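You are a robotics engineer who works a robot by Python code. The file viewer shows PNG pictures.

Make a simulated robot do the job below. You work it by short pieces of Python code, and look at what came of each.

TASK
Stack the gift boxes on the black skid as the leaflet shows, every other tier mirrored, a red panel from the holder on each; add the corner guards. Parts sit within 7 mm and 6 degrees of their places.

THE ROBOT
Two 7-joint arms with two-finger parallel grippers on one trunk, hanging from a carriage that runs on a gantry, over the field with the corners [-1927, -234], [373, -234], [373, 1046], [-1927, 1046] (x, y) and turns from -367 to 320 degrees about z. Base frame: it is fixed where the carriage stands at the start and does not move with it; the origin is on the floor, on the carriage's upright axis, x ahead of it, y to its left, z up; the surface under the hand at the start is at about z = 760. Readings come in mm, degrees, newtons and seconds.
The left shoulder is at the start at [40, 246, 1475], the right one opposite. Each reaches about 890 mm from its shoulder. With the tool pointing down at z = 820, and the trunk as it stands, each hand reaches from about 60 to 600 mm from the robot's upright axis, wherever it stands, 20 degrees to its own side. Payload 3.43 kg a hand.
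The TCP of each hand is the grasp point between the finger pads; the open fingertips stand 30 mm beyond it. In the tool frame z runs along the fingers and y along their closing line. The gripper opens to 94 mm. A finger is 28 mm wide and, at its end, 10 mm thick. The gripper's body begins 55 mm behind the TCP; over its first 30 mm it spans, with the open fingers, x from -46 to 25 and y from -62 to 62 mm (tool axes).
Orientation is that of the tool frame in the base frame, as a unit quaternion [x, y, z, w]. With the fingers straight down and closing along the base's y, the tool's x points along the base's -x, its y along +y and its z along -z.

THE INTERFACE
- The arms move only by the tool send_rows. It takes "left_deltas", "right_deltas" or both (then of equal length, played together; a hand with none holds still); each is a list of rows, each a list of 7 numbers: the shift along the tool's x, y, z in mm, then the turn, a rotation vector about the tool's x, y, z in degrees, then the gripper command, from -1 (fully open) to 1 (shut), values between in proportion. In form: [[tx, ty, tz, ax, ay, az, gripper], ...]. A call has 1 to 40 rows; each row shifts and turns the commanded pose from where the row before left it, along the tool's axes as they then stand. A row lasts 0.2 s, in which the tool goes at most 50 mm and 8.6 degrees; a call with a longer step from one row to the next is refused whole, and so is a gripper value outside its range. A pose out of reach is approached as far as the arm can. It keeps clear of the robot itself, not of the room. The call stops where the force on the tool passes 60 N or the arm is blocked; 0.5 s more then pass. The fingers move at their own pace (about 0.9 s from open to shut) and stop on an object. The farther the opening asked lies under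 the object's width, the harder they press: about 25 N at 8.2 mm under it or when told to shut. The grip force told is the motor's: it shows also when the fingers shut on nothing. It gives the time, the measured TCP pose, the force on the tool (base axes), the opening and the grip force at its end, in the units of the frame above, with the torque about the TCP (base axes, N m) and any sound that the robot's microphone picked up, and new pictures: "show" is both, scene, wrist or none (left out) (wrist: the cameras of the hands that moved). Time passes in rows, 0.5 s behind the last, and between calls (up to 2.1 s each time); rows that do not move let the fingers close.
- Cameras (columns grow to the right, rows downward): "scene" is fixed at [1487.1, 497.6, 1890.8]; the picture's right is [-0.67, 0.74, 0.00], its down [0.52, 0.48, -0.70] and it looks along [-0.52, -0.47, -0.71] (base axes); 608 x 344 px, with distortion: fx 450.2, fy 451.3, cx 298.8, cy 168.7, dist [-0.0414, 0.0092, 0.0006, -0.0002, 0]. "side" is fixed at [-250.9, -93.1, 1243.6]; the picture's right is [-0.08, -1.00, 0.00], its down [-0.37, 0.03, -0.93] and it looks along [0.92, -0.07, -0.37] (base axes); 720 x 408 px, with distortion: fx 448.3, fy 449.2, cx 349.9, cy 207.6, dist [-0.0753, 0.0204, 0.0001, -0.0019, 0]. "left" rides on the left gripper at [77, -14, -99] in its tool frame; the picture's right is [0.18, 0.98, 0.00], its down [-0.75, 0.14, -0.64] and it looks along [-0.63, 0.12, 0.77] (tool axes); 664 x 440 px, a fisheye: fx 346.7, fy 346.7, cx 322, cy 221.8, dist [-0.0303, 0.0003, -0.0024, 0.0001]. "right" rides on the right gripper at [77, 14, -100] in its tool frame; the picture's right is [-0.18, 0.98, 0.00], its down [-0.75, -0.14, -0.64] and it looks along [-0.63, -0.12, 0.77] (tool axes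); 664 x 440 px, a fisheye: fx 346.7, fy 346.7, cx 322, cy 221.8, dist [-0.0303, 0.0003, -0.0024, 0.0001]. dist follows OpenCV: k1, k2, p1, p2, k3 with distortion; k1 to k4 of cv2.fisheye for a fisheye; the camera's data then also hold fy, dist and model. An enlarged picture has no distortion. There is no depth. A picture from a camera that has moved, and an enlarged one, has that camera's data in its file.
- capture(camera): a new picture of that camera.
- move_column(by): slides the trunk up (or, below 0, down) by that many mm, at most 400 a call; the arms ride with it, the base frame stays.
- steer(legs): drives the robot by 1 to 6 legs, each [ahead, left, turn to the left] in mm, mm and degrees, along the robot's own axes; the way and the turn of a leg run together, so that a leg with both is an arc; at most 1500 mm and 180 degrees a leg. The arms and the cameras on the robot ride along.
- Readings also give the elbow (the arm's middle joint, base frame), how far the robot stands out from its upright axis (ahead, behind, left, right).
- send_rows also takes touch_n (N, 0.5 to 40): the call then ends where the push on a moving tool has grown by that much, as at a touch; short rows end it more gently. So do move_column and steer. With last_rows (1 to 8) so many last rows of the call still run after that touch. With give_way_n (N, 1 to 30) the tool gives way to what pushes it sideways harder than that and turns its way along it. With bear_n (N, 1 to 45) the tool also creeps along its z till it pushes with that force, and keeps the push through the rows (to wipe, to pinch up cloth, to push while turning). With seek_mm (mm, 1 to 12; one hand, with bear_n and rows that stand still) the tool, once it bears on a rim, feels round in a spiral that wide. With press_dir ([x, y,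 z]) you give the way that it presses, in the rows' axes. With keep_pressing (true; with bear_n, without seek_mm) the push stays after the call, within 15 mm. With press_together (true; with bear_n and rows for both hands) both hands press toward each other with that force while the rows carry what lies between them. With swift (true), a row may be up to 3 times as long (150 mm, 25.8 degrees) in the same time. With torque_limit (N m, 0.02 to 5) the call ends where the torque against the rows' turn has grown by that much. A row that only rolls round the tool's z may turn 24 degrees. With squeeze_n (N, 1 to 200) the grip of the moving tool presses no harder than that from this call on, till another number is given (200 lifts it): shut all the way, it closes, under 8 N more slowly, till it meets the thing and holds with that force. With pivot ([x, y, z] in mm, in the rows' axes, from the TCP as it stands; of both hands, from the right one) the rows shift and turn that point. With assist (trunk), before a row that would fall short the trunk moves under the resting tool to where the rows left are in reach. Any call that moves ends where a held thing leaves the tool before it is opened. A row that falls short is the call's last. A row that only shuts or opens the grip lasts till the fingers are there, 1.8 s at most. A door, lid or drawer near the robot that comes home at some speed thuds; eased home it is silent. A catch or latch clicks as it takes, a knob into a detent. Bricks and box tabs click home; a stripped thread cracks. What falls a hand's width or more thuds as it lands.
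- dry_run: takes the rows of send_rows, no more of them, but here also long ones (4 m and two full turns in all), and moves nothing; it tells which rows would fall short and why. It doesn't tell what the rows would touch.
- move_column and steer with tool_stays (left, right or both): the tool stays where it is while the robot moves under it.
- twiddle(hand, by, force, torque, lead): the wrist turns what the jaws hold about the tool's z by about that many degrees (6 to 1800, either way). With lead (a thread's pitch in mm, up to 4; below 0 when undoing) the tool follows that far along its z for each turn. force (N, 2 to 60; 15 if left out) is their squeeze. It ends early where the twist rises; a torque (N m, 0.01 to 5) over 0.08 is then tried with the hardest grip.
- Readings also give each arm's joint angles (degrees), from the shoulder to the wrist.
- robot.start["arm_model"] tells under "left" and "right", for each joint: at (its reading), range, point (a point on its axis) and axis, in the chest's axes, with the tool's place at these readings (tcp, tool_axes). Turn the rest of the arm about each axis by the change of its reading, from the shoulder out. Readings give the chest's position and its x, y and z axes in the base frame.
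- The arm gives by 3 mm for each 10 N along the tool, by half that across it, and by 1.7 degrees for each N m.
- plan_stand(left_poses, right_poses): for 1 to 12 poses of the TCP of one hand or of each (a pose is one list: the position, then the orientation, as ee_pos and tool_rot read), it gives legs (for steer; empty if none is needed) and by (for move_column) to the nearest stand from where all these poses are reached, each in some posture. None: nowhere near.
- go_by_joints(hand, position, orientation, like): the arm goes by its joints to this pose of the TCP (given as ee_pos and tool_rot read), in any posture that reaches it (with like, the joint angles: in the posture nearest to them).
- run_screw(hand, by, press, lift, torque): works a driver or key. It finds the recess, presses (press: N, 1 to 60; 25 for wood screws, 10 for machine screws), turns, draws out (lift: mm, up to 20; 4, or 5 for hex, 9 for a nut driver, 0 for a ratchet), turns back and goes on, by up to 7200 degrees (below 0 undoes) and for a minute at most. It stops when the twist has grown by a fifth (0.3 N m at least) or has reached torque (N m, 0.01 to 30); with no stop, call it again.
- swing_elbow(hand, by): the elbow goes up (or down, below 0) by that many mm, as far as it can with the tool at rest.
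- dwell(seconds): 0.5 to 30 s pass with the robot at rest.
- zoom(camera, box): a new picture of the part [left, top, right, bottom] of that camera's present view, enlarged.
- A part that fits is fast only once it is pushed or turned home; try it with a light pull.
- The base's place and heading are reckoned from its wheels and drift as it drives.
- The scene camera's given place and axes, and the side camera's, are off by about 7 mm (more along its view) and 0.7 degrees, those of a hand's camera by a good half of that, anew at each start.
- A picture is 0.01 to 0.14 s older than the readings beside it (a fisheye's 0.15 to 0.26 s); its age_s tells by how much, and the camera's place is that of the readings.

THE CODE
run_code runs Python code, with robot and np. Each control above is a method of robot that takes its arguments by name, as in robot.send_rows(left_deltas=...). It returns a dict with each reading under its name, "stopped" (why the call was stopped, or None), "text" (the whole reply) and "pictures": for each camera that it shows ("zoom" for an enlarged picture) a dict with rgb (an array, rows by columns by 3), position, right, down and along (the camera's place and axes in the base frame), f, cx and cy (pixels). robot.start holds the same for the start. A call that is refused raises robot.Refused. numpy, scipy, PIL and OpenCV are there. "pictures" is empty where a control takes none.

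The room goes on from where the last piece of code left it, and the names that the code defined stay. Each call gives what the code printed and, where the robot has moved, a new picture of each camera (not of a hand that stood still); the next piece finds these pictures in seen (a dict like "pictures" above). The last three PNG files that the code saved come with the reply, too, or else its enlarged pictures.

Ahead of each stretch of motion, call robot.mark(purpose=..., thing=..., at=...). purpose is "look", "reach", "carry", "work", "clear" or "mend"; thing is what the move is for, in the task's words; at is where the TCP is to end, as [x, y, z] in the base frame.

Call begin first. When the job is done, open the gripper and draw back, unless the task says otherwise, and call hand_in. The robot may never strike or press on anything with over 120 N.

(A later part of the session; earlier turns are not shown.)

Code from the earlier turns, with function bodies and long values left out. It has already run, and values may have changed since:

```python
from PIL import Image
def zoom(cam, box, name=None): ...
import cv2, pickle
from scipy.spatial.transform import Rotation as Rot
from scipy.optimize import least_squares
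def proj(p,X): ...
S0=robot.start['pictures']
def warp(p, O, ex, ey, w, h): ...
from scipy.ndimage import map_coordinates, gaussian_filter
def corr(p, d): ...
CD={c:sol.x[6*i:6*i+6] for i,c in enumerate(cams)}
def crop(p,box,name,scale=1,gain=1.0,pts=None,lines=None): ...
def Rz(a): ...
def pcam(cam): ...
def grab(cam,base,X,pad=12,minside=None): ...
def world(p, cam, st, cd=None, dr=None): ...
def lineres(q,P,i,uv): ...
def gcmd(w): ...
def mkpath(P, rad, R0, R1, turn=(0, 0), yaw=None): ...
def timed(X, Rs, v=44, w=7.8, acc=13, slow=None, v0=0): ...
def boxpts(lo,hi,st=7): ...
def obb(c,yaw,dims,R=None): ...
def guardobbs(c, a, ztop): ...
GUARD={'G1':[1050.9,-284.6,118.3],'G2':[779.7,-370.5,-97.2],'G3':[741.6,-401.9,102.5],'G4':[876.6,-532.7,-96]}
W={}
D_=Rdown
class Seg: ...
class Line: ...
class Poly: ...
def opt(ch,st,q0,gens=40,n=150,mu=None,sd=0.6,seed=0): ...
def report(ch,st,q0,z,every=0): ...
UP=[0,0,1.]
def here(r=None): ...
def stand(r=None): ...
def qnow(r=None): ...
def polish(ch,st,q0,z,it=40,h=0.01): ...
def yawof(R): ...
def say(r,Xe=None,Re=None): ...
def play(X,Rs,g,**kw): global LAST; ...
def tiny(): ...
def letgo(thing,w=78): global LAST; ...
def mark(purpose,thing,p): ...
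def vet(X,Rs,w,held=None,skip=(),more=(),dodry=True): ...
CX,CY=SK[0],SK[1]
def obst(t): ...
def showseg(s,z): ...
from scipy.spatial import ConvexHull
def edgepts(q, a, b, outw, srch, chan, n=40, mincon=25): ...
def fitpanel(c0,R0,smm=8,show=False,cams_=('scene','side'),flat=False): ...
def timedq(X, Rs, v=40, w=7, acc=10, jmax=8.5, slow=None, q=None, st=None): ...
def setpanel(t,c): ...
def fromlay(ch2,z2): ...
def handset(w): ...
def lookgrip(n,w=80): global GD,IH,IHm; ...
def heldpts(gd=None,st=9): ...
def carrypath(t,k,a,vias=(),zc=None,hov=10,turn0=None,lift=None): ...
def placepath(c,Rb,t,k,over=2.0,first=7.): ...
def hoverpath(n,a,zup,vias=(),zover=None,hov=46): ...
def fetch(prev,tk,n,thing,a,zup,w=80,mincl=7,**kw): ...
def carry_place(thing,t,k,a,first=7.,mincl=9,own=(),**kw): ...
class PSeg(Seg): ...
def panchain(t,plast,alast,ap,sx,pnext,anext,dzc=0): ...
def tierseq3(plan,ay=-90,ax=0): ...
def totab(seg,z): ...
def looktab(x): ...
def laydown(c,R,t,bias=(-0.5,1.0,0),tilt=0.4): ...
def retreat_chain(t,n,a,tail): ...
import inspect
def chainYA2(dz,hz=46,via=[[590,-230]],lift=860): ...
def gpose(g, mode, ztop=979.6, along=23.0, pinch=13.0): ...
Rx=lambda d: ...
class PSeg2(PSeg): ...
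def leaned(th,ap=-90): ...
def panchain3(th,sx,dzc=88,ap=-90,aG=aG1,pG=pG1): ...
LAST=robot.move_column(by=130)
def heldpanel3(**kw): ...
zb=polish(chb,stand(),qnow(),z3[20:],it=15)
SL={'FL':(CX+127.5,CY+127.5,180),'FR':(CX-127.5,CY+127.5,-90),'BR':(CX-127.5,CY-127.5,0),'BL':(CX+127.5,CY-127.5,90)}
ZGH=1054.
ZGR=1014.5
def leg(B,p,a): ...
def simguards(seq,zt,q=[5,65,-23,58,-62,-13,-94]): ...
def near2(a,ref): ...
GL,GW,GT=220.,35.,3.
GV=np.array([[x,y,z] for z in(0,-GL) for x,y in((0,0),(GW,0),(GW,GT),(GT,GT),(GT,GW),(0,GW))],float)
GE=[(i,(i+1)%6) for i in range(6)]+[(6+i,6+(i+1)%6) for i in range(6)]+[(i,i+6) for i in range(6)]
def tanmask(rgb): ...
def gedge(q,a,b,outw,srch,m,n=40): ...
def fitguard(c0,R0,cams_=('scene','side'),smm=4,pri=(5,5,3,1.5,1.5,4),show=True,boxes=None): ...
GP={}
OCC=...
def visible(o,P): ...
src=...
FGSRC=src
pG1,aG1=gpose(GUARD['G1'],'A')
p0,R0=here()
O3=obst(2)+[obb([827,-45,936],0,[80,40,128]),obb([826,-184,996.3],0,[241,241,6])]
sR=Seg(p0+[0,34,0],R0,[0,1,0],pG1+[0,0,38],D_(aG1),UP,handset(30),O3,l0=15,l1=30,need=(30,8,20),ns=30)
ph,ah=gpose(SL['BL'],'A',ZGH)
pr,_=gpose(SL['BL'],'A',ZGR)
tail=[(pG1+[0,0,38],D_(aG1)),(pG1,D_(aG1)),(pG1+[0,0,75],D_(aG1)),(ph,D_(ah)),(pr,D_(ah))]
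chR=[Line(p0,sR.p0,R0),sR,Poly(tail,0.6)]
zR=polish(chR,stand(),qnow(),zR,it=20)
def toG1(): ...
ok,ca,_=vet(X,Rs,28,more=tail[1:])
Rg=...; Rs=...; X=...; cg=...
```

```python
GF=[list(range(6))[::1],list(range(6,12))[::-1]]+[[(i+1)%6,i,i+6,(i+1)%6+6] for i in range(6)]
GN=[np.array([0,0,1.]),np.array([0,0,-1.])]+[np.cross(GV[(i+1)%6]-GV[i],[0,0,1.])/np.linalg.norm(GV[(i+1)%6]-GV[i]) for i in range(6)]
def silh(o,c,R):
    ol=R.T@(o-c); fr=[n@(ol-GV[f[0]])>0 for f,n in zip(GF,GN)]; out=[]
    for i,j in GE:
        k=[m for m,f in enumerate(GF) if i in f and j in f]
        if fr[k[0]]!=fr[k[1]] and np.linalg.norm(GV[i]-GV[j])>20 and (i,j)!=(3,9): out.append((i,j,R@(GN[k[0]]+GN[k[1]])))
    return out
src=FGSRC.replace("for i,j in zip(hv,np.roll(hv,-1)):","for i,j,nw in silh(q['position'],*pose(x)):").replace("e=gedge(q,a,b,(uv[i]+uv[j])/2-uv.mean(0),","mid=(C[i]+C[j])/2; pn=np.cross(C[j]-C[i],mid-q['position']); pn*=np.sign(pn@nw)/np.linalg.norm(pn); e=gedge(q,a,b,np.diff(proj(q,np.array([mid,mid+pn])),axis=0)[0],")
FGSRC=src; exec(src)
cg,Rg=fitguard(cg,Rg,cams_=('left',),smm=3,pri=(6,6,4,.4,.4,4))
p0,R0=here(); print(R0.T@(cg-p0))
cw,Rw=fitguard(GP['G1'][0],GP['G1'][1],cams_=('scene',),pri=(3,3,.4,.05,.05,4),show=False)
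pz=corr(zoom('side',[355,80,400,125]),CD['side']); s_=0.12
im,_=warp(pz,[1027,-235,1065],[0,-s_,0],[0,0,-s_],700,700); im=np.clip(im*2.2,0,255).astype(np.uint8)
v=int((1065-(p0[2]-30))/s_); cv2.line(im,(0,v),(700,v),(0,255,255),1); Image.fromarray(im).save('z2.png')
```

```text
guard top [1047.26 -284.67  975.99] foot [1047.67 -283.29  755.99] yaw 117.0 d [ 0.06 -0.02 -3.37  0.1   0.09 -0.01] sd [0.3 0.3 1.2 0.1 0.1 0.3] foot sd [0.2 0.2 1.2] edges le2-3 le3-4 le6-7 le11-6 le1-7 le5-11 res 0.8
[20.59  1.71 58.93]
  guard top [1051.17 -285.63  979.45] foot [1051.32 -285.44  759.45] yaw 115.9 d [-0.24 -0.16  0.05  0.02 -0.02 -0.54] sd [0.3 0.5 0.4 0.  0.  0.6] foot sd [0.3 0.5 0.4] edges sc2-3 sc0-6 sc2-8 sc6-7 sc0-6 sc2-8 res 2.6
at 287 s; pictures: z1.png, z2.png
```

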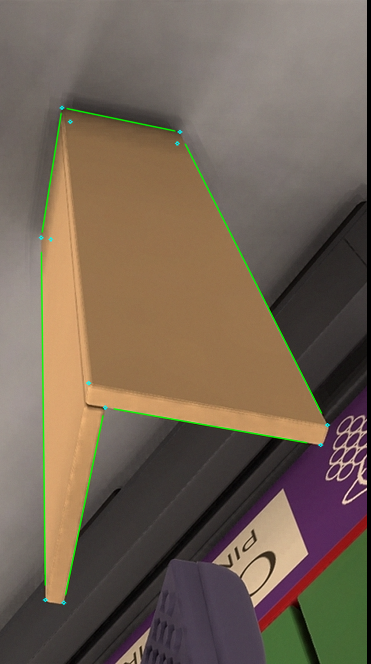

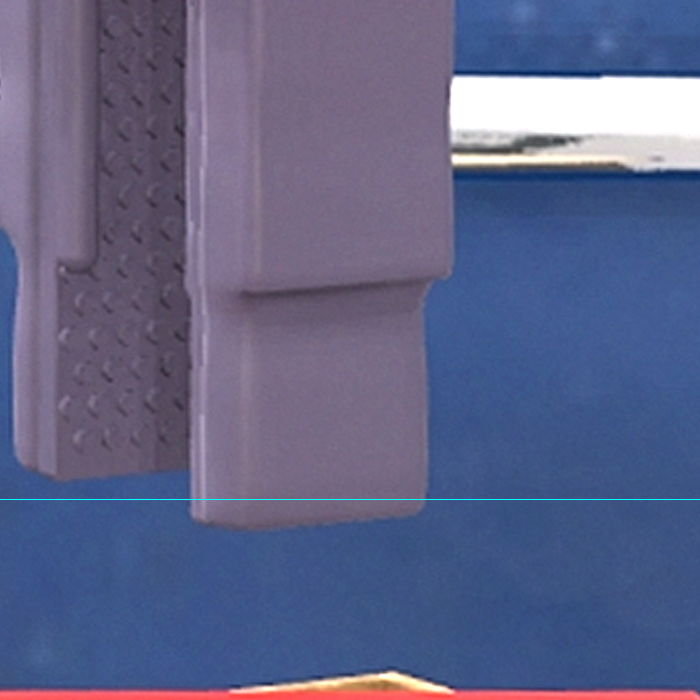

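```python
def pinch(d_tool,yaw,dz,w=28):
    global LAST
    p0,R0=here(); Rg=D_(yaw); pg=p0+R0@np.r_[d_tool,0]; pg[2]=p0[2]-dz
    X,Rs=mkpath([p0,pg+[0,0,dz-14],pg],[(4,4)],R0,Rg,turn=(0,dz-15)); X,Rs=timed(X,Rs,v=7,acc=5)
    r=play(X,Rs,gcmd(w),touch_n=4)
    if r['stopped'] is None:
        LAST=robot.send_rows(left_deltas=[[0,0,0,0,0,0,1.0]]); say(LAST); return True
    return False
ok=pinch([-2,3.5],-63.2,37.3)
a=zoom('left',[250,20,430,240]); Image.fromarray(np.clip(a['rgb']*1.6,0,255).astype(np.uint8)).save('z1.png')
a=zoom('scene',[175,150,235,200]); Image.fromarray(np.clip(a['rgb']*1.6,0,255).astype(np.uint8)).save('z2.png')
```

```text
t 289.2 stop None p [1035.9 -265.5  997.9] yaw -62.94 F [0.6, 1.0, 0.1] T [0.03, -0.02, -0.03] w 27.7 gf 0.0 q [7, 58, -19, 50, -60, -17, -104] chest z 1587.5 | off [0.32 0.08 0.2 ] rot [-0.28 -0.23  0.26] left joints allow a turn about the tool's z of: [80.0, -360.0] stops so far: 1, the hardest at 68 N
t 289.9 stop None p [1035.9 -265.6  997.8] yaw -62.79 F [-0.4, -0.1, 0.4] T [-0.01, 0.0, 0.03] w 2.0 gf 24.7 q [7, 58, -19, 50, -60, -17, -104] chest z 1587.5 left joints allow a turn about the tool's z of: [80.0, -360.0] stops so far: 1, the hardest at 68 N
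at 290 s; pictures: scene, left, side, z1.png, z2.png
```

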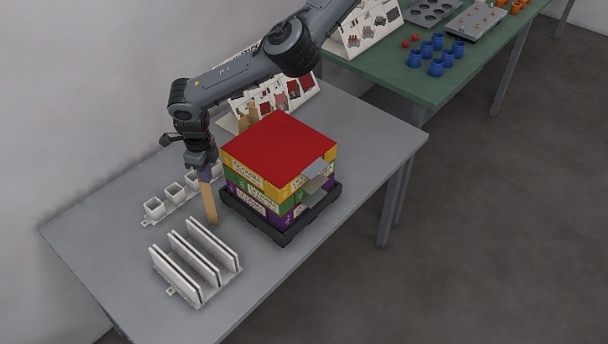

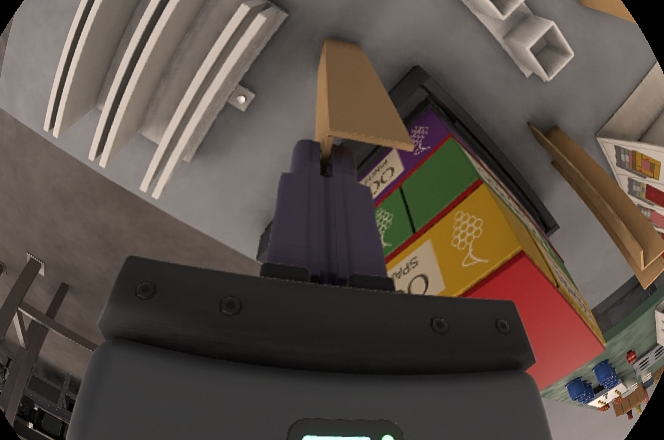

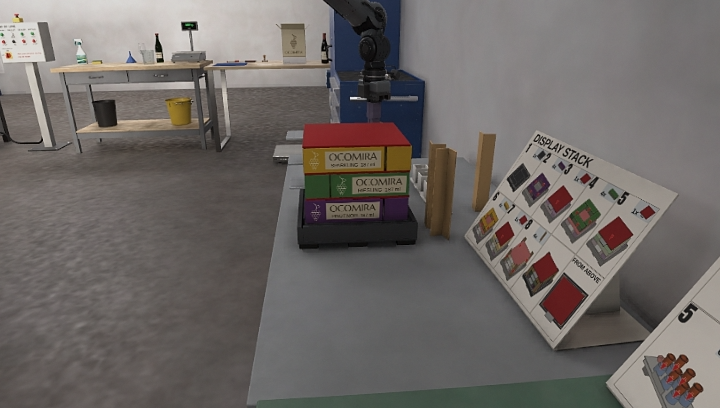

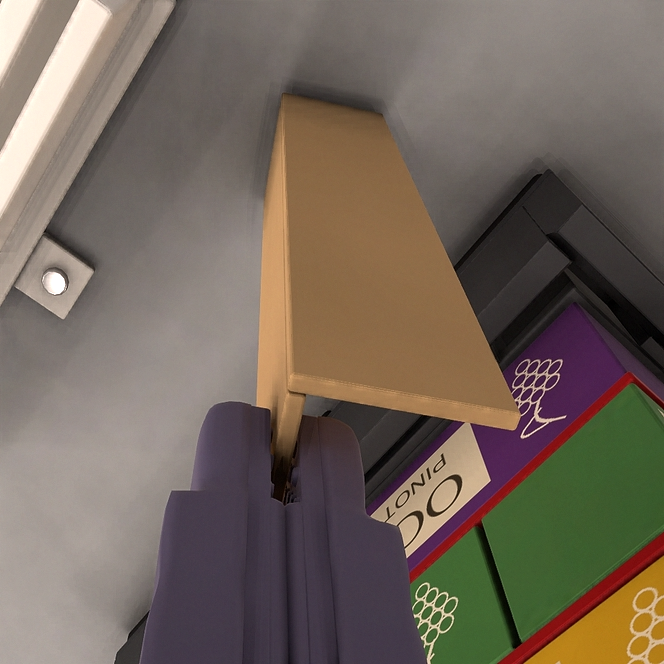

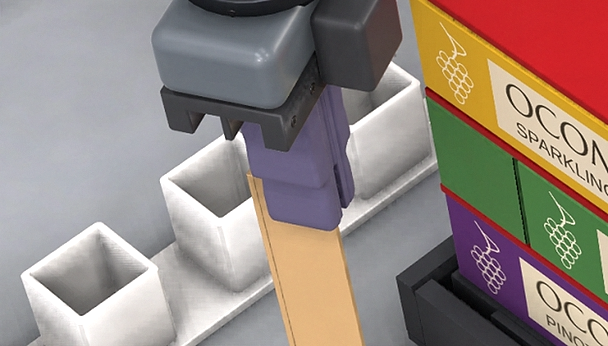

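```python
GPTS=np.vstack([boxpts([0,0,-220],[35,3,0],6),boxpts([0,0,-220],[3,35,0],6)])
def sethold(c,R):
    global GC,GR,GH
    p0,R0=here(); GC=R0.T@(c-p0); GR=R0.T@R; GH=GC+GPTS@GR.T; print('  guard in hand',GC.round(2),'axis',GR[:,2].round(4))
def handfor(c,R): Rh=R@GR.T; return c-Rh@GC,Rh
def slotpose(s,ztop,out=0.,d=127.5):
    x,y,a=SL[s]; return np.array([CX+np.sign(x-CX)*(d+out),CY+np.sign(y-CY)*(d+out),ztop]),Rz(a)
def guardpath(s,vias,yaw,out=6,turn=(55,25),lift=None,z=ZGH):
    p0,R0=here(); pe,Re=handfor(*slotpose(s,z,out)); zl=lift or pe[2]
    P=[p0,np.r_[p0[:2],zl]]+[np.r_[v,pe[2]][:3] for v in vias]+[pe]; d=[np.linalg.norm(P[i+1]-P[i]) for i in range(len(P)-1)]
    rad=[(min(35,d[0]*0.5),min(30,d[1]*0.48))]+[(min(70,d[i]*0.5),min(70,d[i+1]*0.5)) for i in range(1,len(P)-2)]
    X,Rs=mkpath(P,rad,R0,Re,turn=turn,yaw=near2(yawof(Re)-yawof(R0),yaw)); return timedq(X,Rs,v=36,w=7,acc=9,jmax=9,slow=(8,10,25,10))
cw,Rw=fitguard(cw,Rw,cams_=('scene',),pri=(4,4,.4,.6,.6,4),show='z1.png')
cl_,Rl_=fitguard(cw-[4,0,3.5],Rw,cams_=('left',),smm=4,pri=(6,6,4,1,1,4),show='z2.png')
p0,R0=here(); HLc=R0.T@(cl_-p0); HLR=R0.T@Rl_; print(HLc,HLR[:,2])
sethold(cw,Rw); del W['G1']
X,Rs=guardpath('BL',[[1005,-320]],-27); ok,ca,cb=vet(X,Rs,3,GH); print(X.round(0))
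```

```text
guard top [1050.84 -286.52  979.43] foot [1051.36 -285.15  759.43] yaw 115.6 d [-0.33 -0.89 -0.02  0.31 -0.1  -0.39] sd [1.  1.7 0.4 0.5 0.3 0.6] foot sd [0.3 0.5 0.4] edges sc0-6 sc2-8 sc6-7 sc0-6 sc2-8 res 1.5
  guard top [1048.45 -284.54  977.38] foot [1048.06 -285.43  757.38] yaw 117.0 d [ 1.61  1.98  1.45 -0.59  0.24  1.43] sd [0.5 0.3 1.1 0.1 0.1 0.4] foot sd [0.2 0.3 1.1] edges le2-3 le3-4 le6-7 le11-6 le1-7 le5-11 res 0.6
[22.52 -2.49 20.57] [ 0. -0. -1.]
  guard in hand [25.39 -3.71 18.54] axis [ 0.01  0.   -1.  ]
13 rows end [-2, 67, -16, 80, -67, -19, -102] err 0.0 cam 178 mar J5:14 J2min 58 jstep 5 links P2:151
 hand [('P2', 43.2, 'lag0.86'), ('T23', 48.2, 'lag0.86'), ('T22', 75.3, '0.97'), ('P1', 78.6, '0.00')]
 held [('T12', 9.9, '0.97'), ('P0', 10.0, '0.97'), ('T23', 10.5, '0.97'), ('T03', 10.9, '0.97'), ('P1', 11.0, '0.97'), ('P2', 11.7, '0.97')]
  every row is in reach
[[1036. -266.  998.]
 [1036. -266. 1002.]
 [1036. -266. 1013.]
 [1036. -266. 1032.]
 [1035. -268. 1055.]
 [1030. -276. 1068.]
 [1022. -290. 1072.]
 [1011. -305. 1072.]
 [ 997. -311. 1072.]
 [ 983. -308. 1072.]
 [ 975. -304. 1072.]
 [ 968. -300. 1072.]
 [ 960. -295. 1072.]
 [ 956. -293. 1072.]]
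at 290 s; pictures: scene, side, z1.png, z2.png
```

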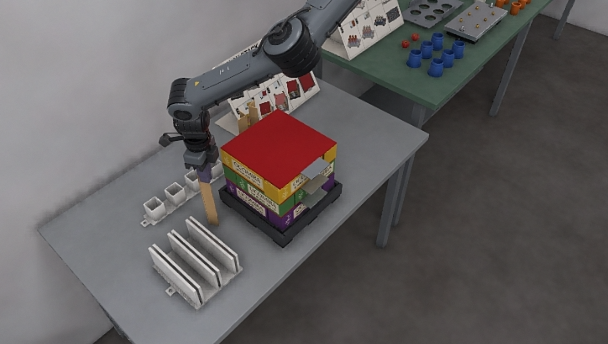

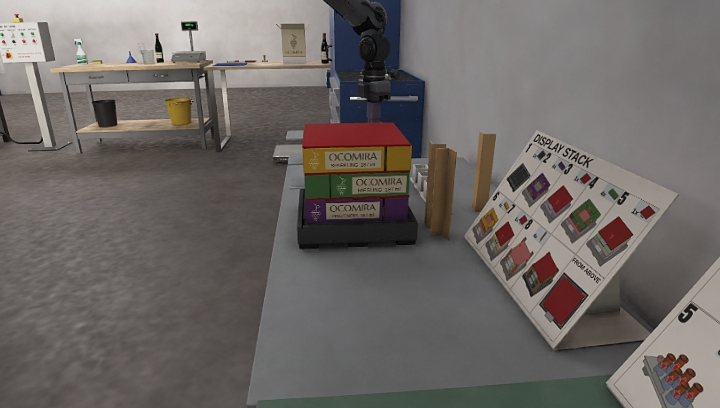

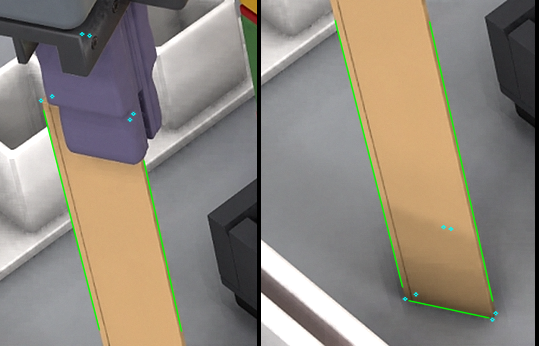

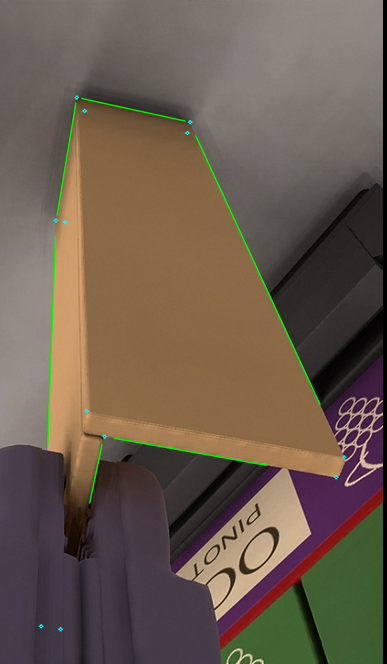

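```python
sethold(np.array([1051.2,-285.3,979.4]),Rz(117))
X,Rs=guardpath('BL',[[1005,-320]],-27); ok,ca,cb=vet(X,Rs,3,GH)
if ok and min(cb.values())>8:
    mark('carry','corner guard',handfor(*slotpose('BL',ZGR))[0]); r=play(X,Rs,1.0)
    p0,R0=here()
    cw,Rw=fitguard(p0+R0@GC,R0@GR,cams_=('scene','side'),pri=(4,4,2,.6,.6,2),show='z1.png')
    cl_,Rl_=fitguard(p0+R0@HLc,R0@HLR,cams_=('left',),smm=4,pri=(6,6,4,1,1,4),show='z2.png'); print(R0.T@(cl_-p0),(R0.T@Rl_)[:,2])
    print(slotpose('BL',ZGH)[0])
```

```text
guard in hand [24.47 -4.59 18.56] axis [ 0.01 -0.   -1.  ]
13 rows end [-1, 67, -17, 80, -68, -19, -103] err 0.0 cam 178 mar J5:14 J2min 58 jstep 5 links P2:151
 hand [('P2', 43.3, 'lag0.87'), ('T23', 48.4, 'lag0.87'), ('T22', 75.5, '0.97'), ('P1', 78.6, '0.00')]
 held [('T12', 9.9, '0.97'), ('P0', 10.0, '0.97'), ('T23', 10.5, '0.97'), ('T03', 10.9, '0.97'), ('P1', 11.0, '0.97'), ('P2', 11.7, '0.97')]
  every row is in reach
t 293.0 stop None p [ 956.9 -293.1 1072.5] yaw -89.85 F [0.6, -0.7, 0.2] T [0.01, 0.0, -0.01] w 1.8 gf 25.0 q [-1, 67, -17, 80, -68, -19, -104] chest z 1586.1 | off [1.08 0.87 0.1 ] rot [-0.05  0.16 -0.07] left joints allow a turn about the tool's z of: [70.0, -290.0] stops so far: 1, the hardest at 68 N
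  guard top [ 960.26 -318.41 1053.32] foot [ 961.08 -317.88  833.32] yaw 89.4 d [-1.31 -0.7  -0.79  0.19 -0.38 -0.54] sd [0.3 0.2 0.2 0.1 0.1 0.3] foot sd [0.3 0.5 0.2] edges sc0-6 sc2-8 sc6-7 sc0-6 sc2-8 si0-1 si5-0 si1-7 si5-11 res 1.0
  guard top [ 958.81 -317.06 1050.75] foot [ 958.91 -318.15  830.75] yaw 89.9 d [-0.66 -1.27 -1.34 -0.07 -0.39 -0.07] sd [0.4 0.5 1.1 0.1 0.1 0.4] foot sd [0.2 0.3 1.1] edges le2-3 le3-4 le6-7 le11-6 le1-7 le5-11 res 0.4
[23.78 -1.83 21.92] [ 0.  0. -1.]
[ 954.58 -312.57 1054.  ]
at 293 s; pictures: scene, left, side, z1.png, z2.png
```

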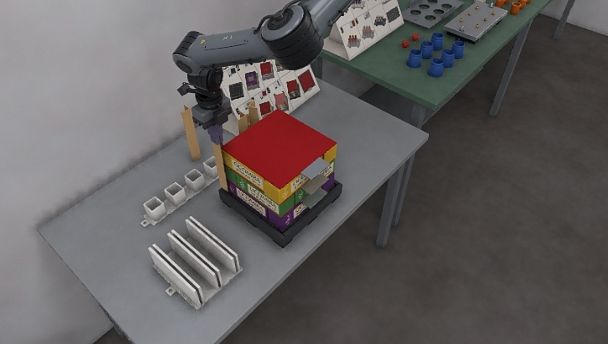

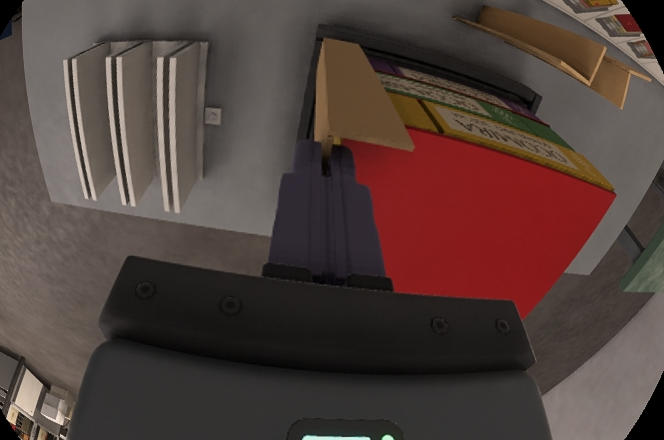

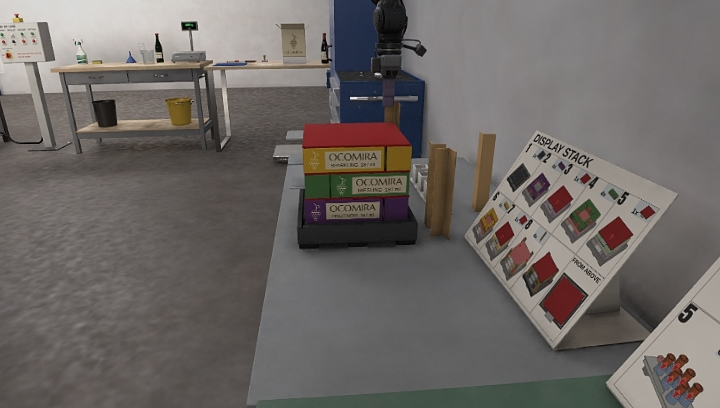

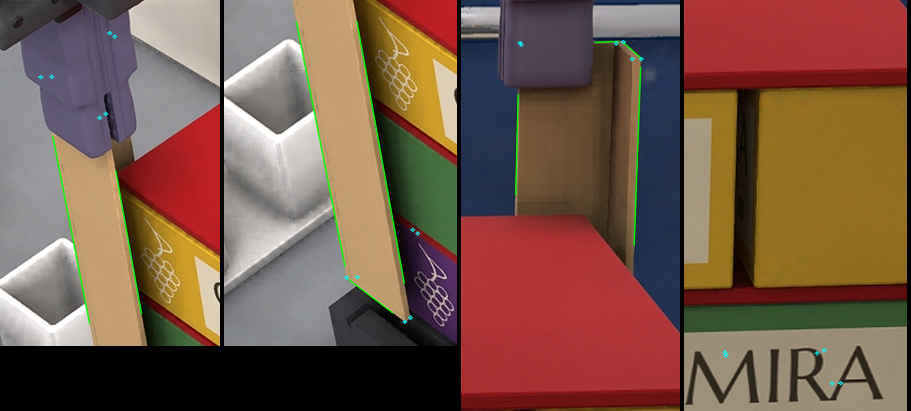

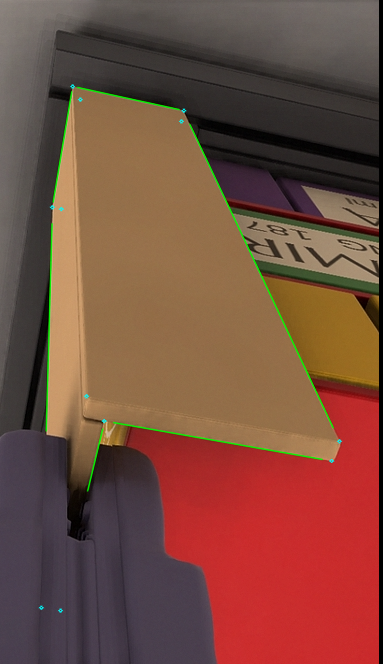

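```python
def slotlines(s,z=819):
    x,y,a=SL[s]; sx,sy=np.sign(x-CX),np.sign(y-CY); out=[]
    for d,zz in((122.3,816),(130,z),(141,z)): out.append(np.array([[CX+sx*90.3,CY+sy*d,zz],[CX+sx*d,CY+sy*d,zz],[CX+sx*d,CY+sy*90.3,zz]]))
    return out
def lookslot(s,off=np.zeros(3),g=3.0):
    L=slotlines(s); P=np.vstack(L); ims=[]
    for cam in('left','scene' if s!='BR' else 'side'):
        base=world(pcam(cam),cam,1) if cam=='left' else world(S0[cam],cam,0)
        p=grab(cam,base,np.vstack([P,P+[0,0,25]]),pad=14 if cam=='left' else 5); q=world(p,cam,1 if cam=='left' else 0)
        if cam=='left': q['position']=q['position']+off
        H,Wd_=q['rgb'].shape[:2]; q=dict(q); q['rgb']=(255*np.clip(q['rgb']/255*g,0,1)**0.8).astype(np.uint8)
        sc=760/Wd_; ims.append(np.vstack([crop(q,[0,0,Wd_,H],None,sc,1),crop(q,[0,0,Wd_,H],None,sc,1,lines=L)]))
    Hm=max(i.shape[0] for i in ims); Image.fromarray(np.hstack([np.pad(i,((0,Hm-i.shape[0]),(0,4),(0,0))) for i in ims])).save('z1.png')
footof=lambda c,R:c+R@[0,0,-GL]
lookslot('BL',footof(cw,Rw)-footof(cl_,Rl_))
```

```text
at 293 s; pictures: z1.png
```

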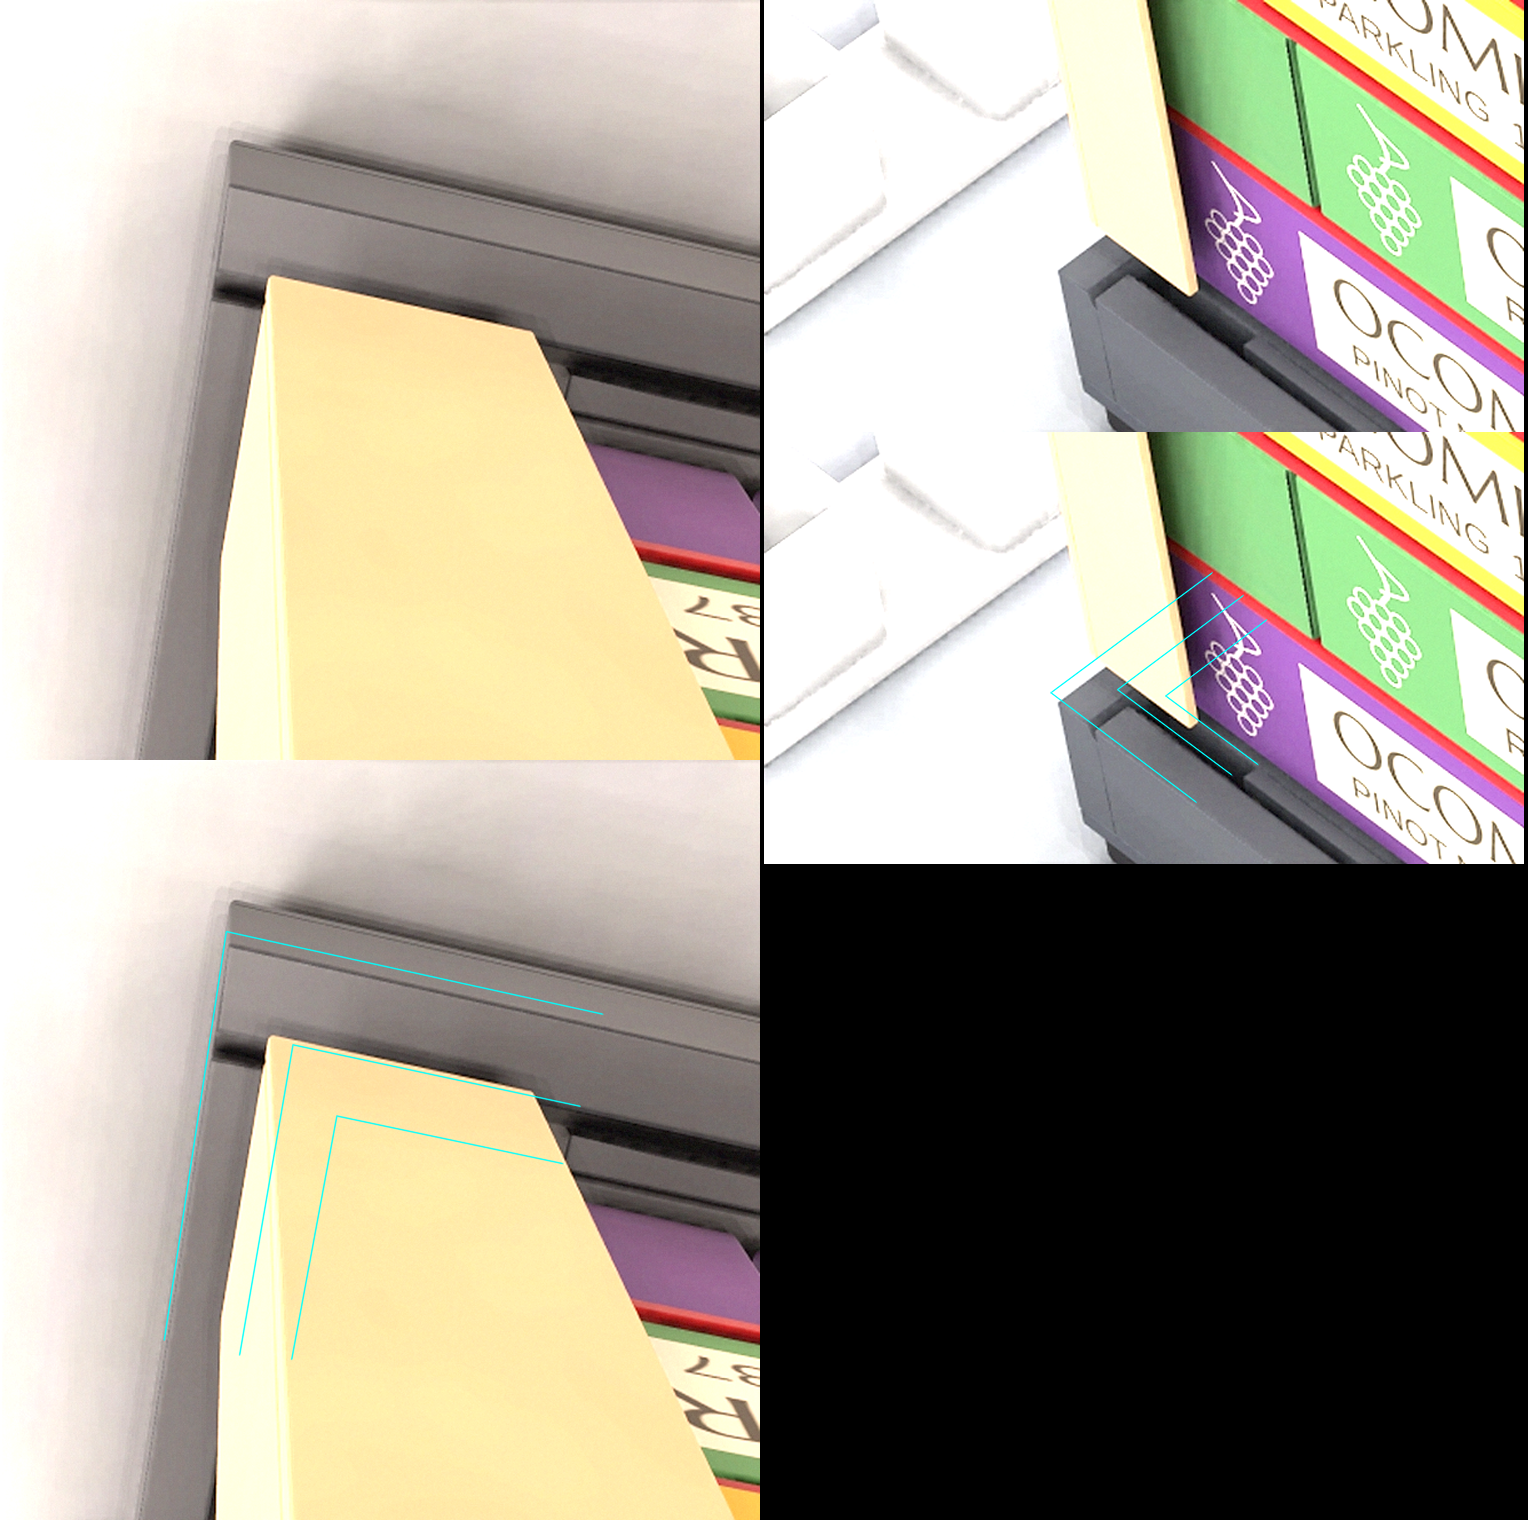

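```python
def planview(s,off,c=None,R=None,g=3.0,z=816.,cams_=None):
    x,y,a=SL[s]; sx,sy=np.sign(x-CX),np.sign(y-CY); P=np.vstack(slotlines(s,z)); ims=[]; s_=0.1
    for cam in cams_ or ('left','scene' if s!='BR' else 'side'):
        base=world(pcam(cam),cam,1) if cam=='left' else world(S0[cam],cam,0)
        p=grab(cam,base,P,pad=14 if cam=='left' else 5); q=world(p,cam,1 if cam=='left' else 0)
        if cam=='left': q['position']=q['position']+off
        im,_=warp(q,[CX+sx*80,CY+sy*80,z],[sx*s_,0,0],[0,sy*s_,0],700,700); im=(255*np.clip(im/255*g,0,1)**0.9).astype(np.uint8)
        for d in(90.3,122.3,127,130,141):
            k=int((d-80)/s_)
            for t in range(0,700,14): im[k,t:t+3]=im[t:t+3,k]=(0,255,255)
        if c is not None:
            F=c+GV[6:]@R.T; F=F+R[:,2]*((z-F[:,2])/R[2,2])[:,None]; uv=((F[:,:2]-[CX,CY])*[sx,sy]-80)/s_
            cv2.polylines(im,[(uv*16).astype(np.int32)],True,(255,0,255),1,cv2.LINE_AA,4)
        ims.append(im)
    Image.fromarray(np.hstack(ims)).save('z1.png')
planview('BL',footof(cw,Rw)-footof(cl_,Rl_),cw,Rw)
```

```text
at 293 s; pictures: z1.png
```

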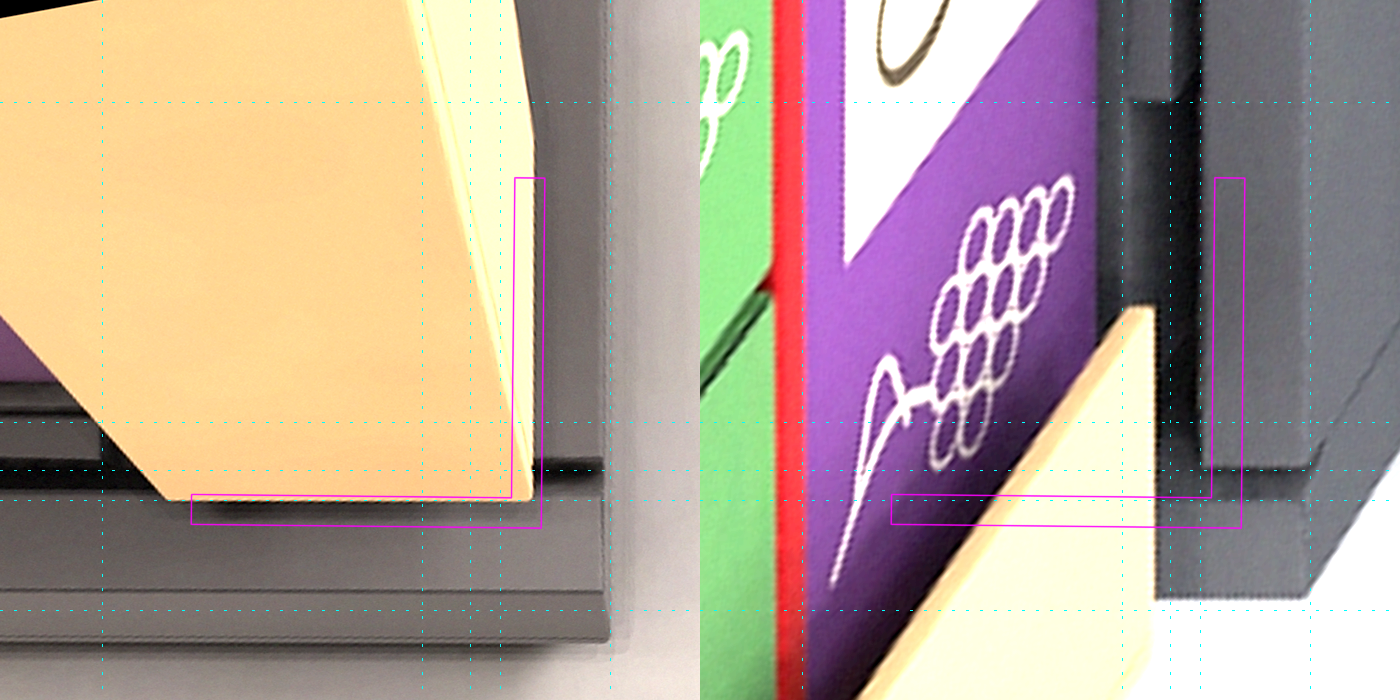

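```python
def nudge(dxy,dz,dR=np.eye(3),v=4):
    p0,R0=here(); f=p0+R0@footof(GC,GR); p1=f+np.r_[dxy,-dz]+dR@(p0-f)
    X,Rs=mkpath([p0,p1+[0,0,dz*0.45],p1],[(2,dz*0.3)],R0,dR@R0,turn=(0,dz*0.4)); X,Rs=timed(X,Rs,v=v,acc=3); return play(X,Rs,1.0,touch_n=4)
def remeasure(cams_=('scene','side')):
    global cw,Rw,cl_,Rl_
    p0,R0=here(); cw,Rw=fitguard(p0+R0@GC,R0@GR,cams_=cams_,smm=3,pri=(3,3,2,.5,.5,1.5),show='z2.png'); sethold(cw,Rw)
    cl_,Rl_=fitguard(p0+R0@HLc,R0@HLR,cams_=('left',),smm=4,pri=(3,3,2,.5,.5,1.5),show=False); print('  foot from centre',(footof(cw,Rw)-[CX,CY,816]).round(2))
sethold(cw,Rw); p0,R0=here(); HLc=R0.T@(cl_-p0); HLR=R0.T@Rl_
r=nudge([-6.7,5.8],12,Rz(0.3)); remeasure(); planview('BL',footof(cw,Rw)-footof(cl_,Rl_),cw,Rw)
```

```text
guard in hand [25.15 -3.27 19.36] axis [ 0.01  0.01 -1.  ]
t 294.3 stop None p [ 950.2 -288.  1059.9] yaw -89.85 F [-0.5, 0.1, 0.2] T [0.0, -0.01, 0.01] w 1.8 gf 24.8 q [-2, 67, -18, 80, -66, -20, -104] chest z 1586.1 | off [ 0.03 -0.68 -0.6 ] rot [-0.   0.  -0.3] left joints allow a turn about the tool's z of: [70.0, -290.0] stops so far: 1, the hardest at 68 N
  guard top [ 953.09 -312.26 1041.84] foot [ 953.99 -311.75  821.84] yaw 89.4 d [-0.37  1.06  1.12 -0.01 -0.02 -0.03] sd [0.3 0.2 0.2 0.1 0.1 0.3] foot sd [0.3 0.5 0.2] edges sc0-6 sc2-8 sc6-7 sc0-6 sc2-8 si0-1 si5-0 si1-7 si5-11 res 0.7
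  guard in hand [24.1  -2.9  18.23] axis [ 0.01  0.01 -1.  ]
  guard top [ 952.96 -310.04 1040.6 ] foot [ 953.66 -311.89  820.61] yaw 89.9 d [ 0.95  1.92  2.45 -0.2  -0.16  0.09] sd [0.4 0.5 1.1 0.1 0.1 0.4] foot sd [0.2 0.3 1.1] edges le2-3 le3-4 le6-7 le11-6 le1-7 le5-11 res 1.2
  foot from centre [ 126.91 -126.68    5.84]
at 294 s; pictures: scene, left, side, z2.png, z1.png
```

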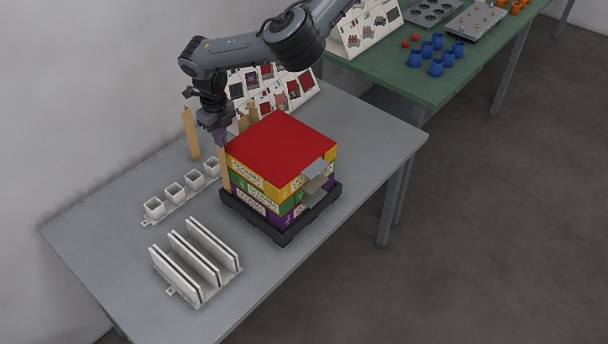

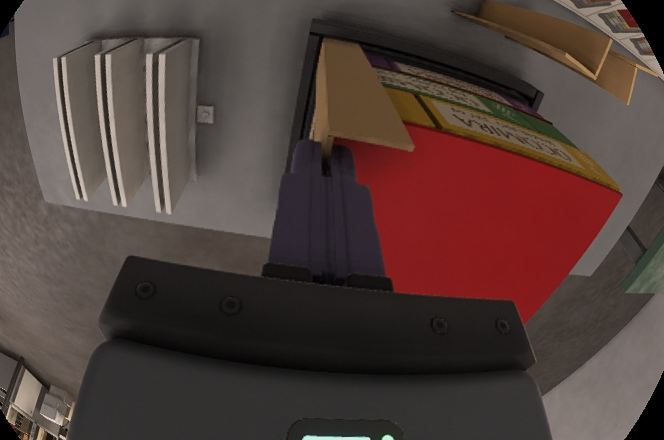

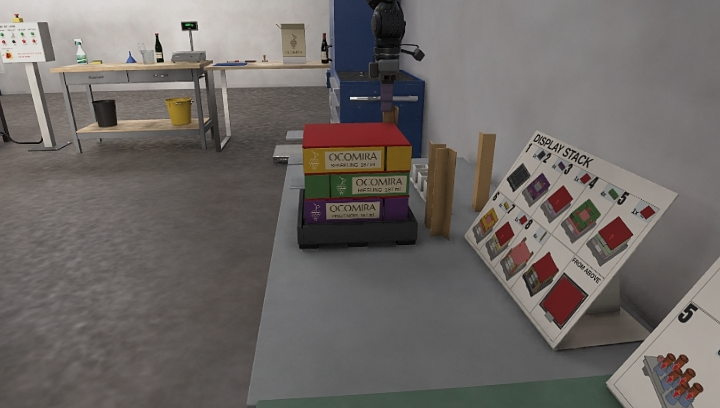

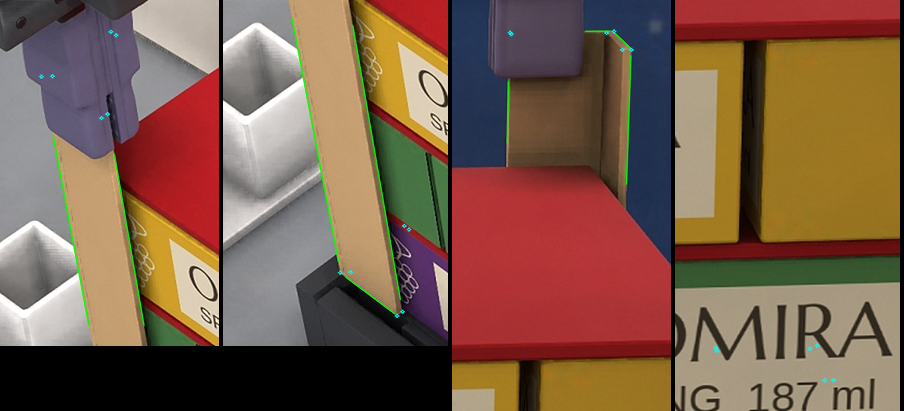

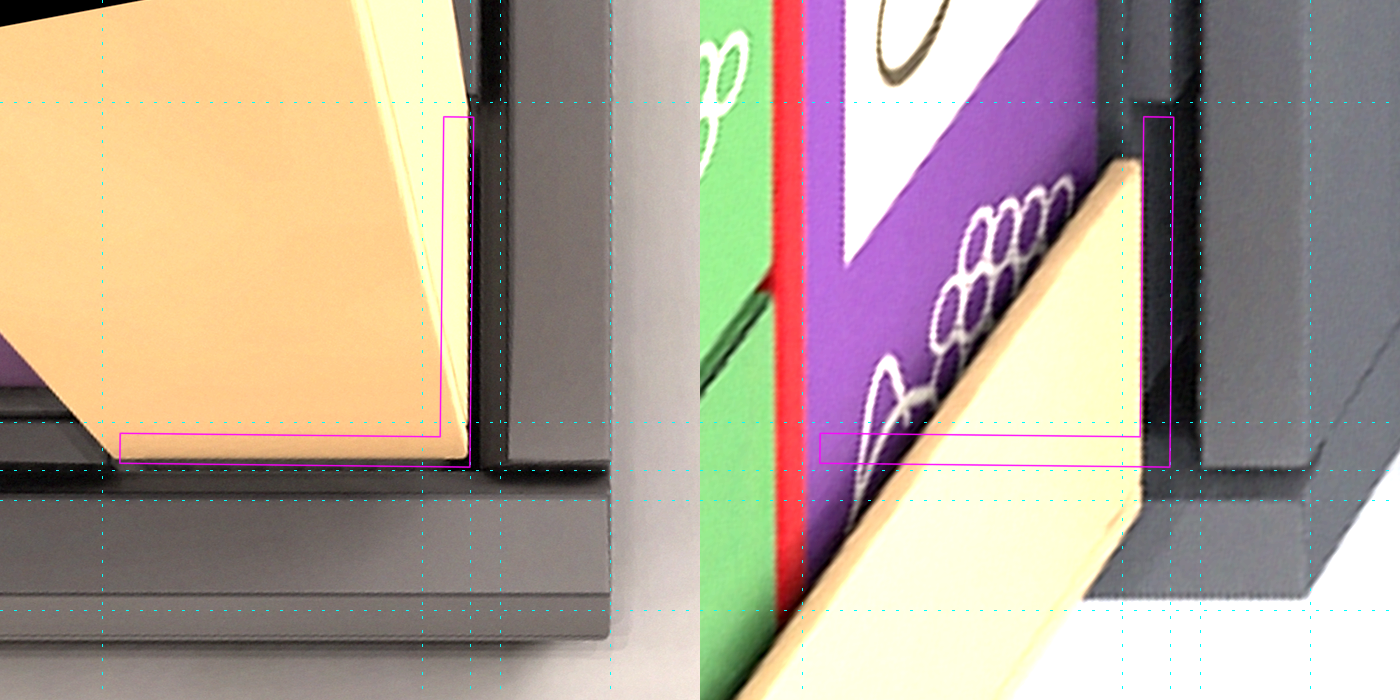

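```python
def insert(dxy,dz):
    p0,R0=here(); X,Rs=mkpath([p0,p0+np.r_[dxy,-4],p0+np.r_[dxy,-dz]],[(1,1)],R0,R0); X,Rs=timed(X,Rs,v=4,acc=3,slow=(10,2.5,5,3)); return play(X,Rs,1.0,touch_n=4)
r=insert([0.5,0],27.3); remeasure()
```

```text
t 296.6 stop None p [ 949.6 -286.7 1032.2] yaw -90.01 F [-0.1, 0.5, 0.1] T [-0.02, -0.01, 0.0] w 1.8 gf 24.9 q [-1, 62, -18, 75, -64, -22, -109] chest z 1588.2 | off [-1.1  1.3 -0.4] rot [-0.   -0.   -0.16] left joints allow a turn about the tool's z of: [70.0, -360.0] stops so far: 1, the hardest at 68 N
  guard top [ 952.6  -312.03 1014.41] foot [ 952.88 -311.87  794.41] yaw 89.2 d [ 0.18 -1.07  0.27 -0.09  0.16  0.01] sd [0.4 0.4 0.3 0.4 0.3 0.4] foot sd [1.  1.5 0.3] edges sc0-6 sc2-8 sc0-6 sc2-8 si0-1 si5-0 res 0.7
  guard in hand [25.17 -3.08 17.97] axis [ 0.01  0.   -1.  ]
  guard top [ 952.04 -309.48 1012.25] foot [ 952.37 -310.12  792.26] yaw 89.7 d [ 0.7   1.19  1.8   0.11 -0.06  0.05] sd [0.4 0.5 1.1 0.3 0.2 0.6] foot sd [0.8 1.  1.1] edges le2-3 le3-4 le1-7 le5-11 res 0.9
  foot from centre [ 125.81 -126.8   -21.59]
at 297 s; pictures: scene, left, side, z2.png
```

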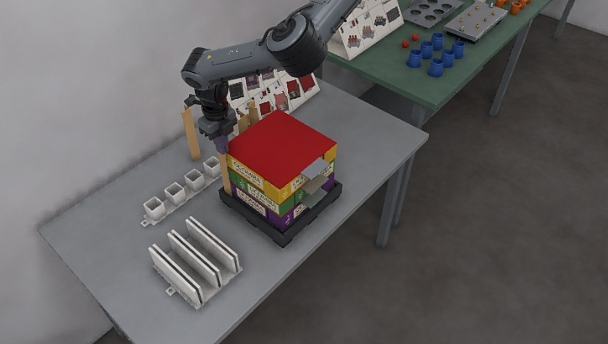

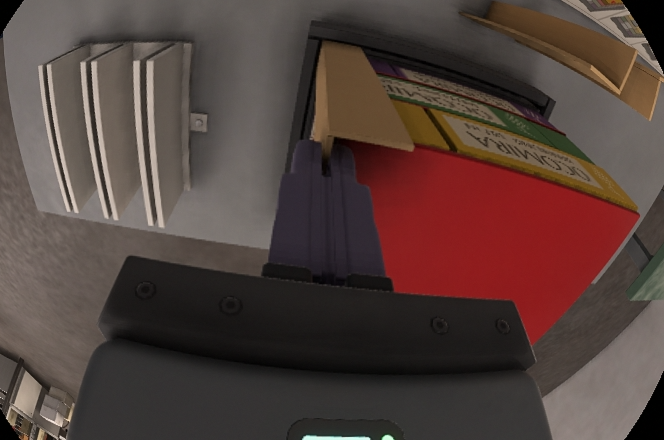

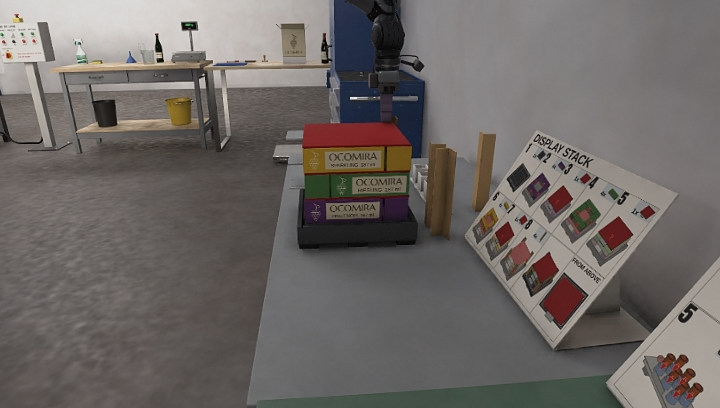

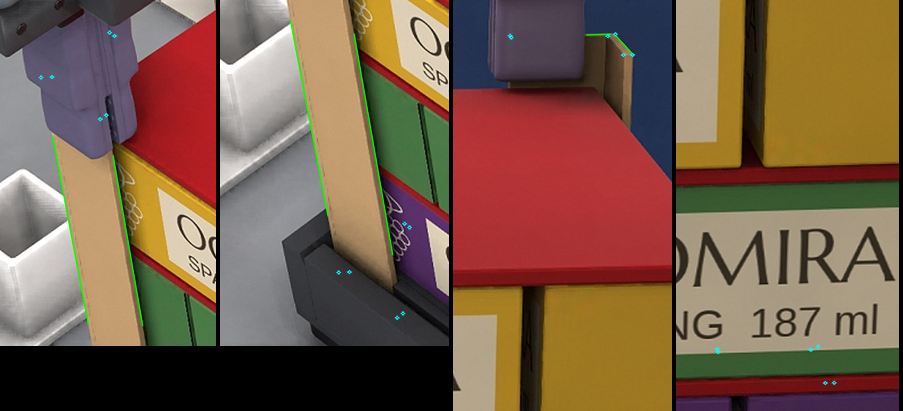

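```python
letgo('corner guard',28)
GSET={}
def checkguard(s,cams_=('scene','side'),z=999.,show='z1.png'):
    c,R=fitguard(*slotpose(s,z,d=126.2),cams_=cams_,smm=5,pri=(4,4,6,1,1,2),show=show); GSET[s]=(c,R)
    W['g'+s]=guardobbs(c[:2],yawof(R),c[2]); print(s,'top',(c-[CX,CY,0]).round(1),'foot',(footof(c,R)-[CX,CY,0]).round(1),'lean',np.degrees(np.arccos(R[2,2])).round(2),'yaw',round(near2(yawof(R),SL[s][2])-SL[s][2],1)); return c,R
checkguard('BL')
a=zoom('left',[250,20,430,240]); Image.fromarray(np.clip(a['rgb']*1.6,0,255).astype(np.uint8)).save('z2.png')
```

```text
t 297.4 stop None p [ 949.5 -286.8 1032.2] yaw -90.01 F [-0.7, -0.6, -0.3] T [-0.01, 0.01, 0.01] w 27.8 gf 0.0 q [-1, 62, -18, 75, -64, -22, -109] chest z 1588.2 left joints allow a turn about the tool's z of: [70.0, -360.0] stops so far: 1, the hardest at 68 N
  guard top [ 952.05 -311.97  999.34] foot [ 953.03 -311.51  779.34] yaw 89.2 d [-1.22 -0.7   0.34  0.12 -0.25 -0.76] sd [0.3 0.4 0.4 0.6 0.4 0.4] foot sd [1.5 2.3 0.4] edges sc2-3 sc5-0 sc0-6 sc2-8 sc0-6 sc2-8 si0-1 si5-0 res 1.4
BL top [ 125.  -126.9  999.3] foot [ 126.  -126.4  779.3] lean 0.28 yaw -0.8
at 298 s; pictures: scene, left, side, z1.png, z2.png
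```

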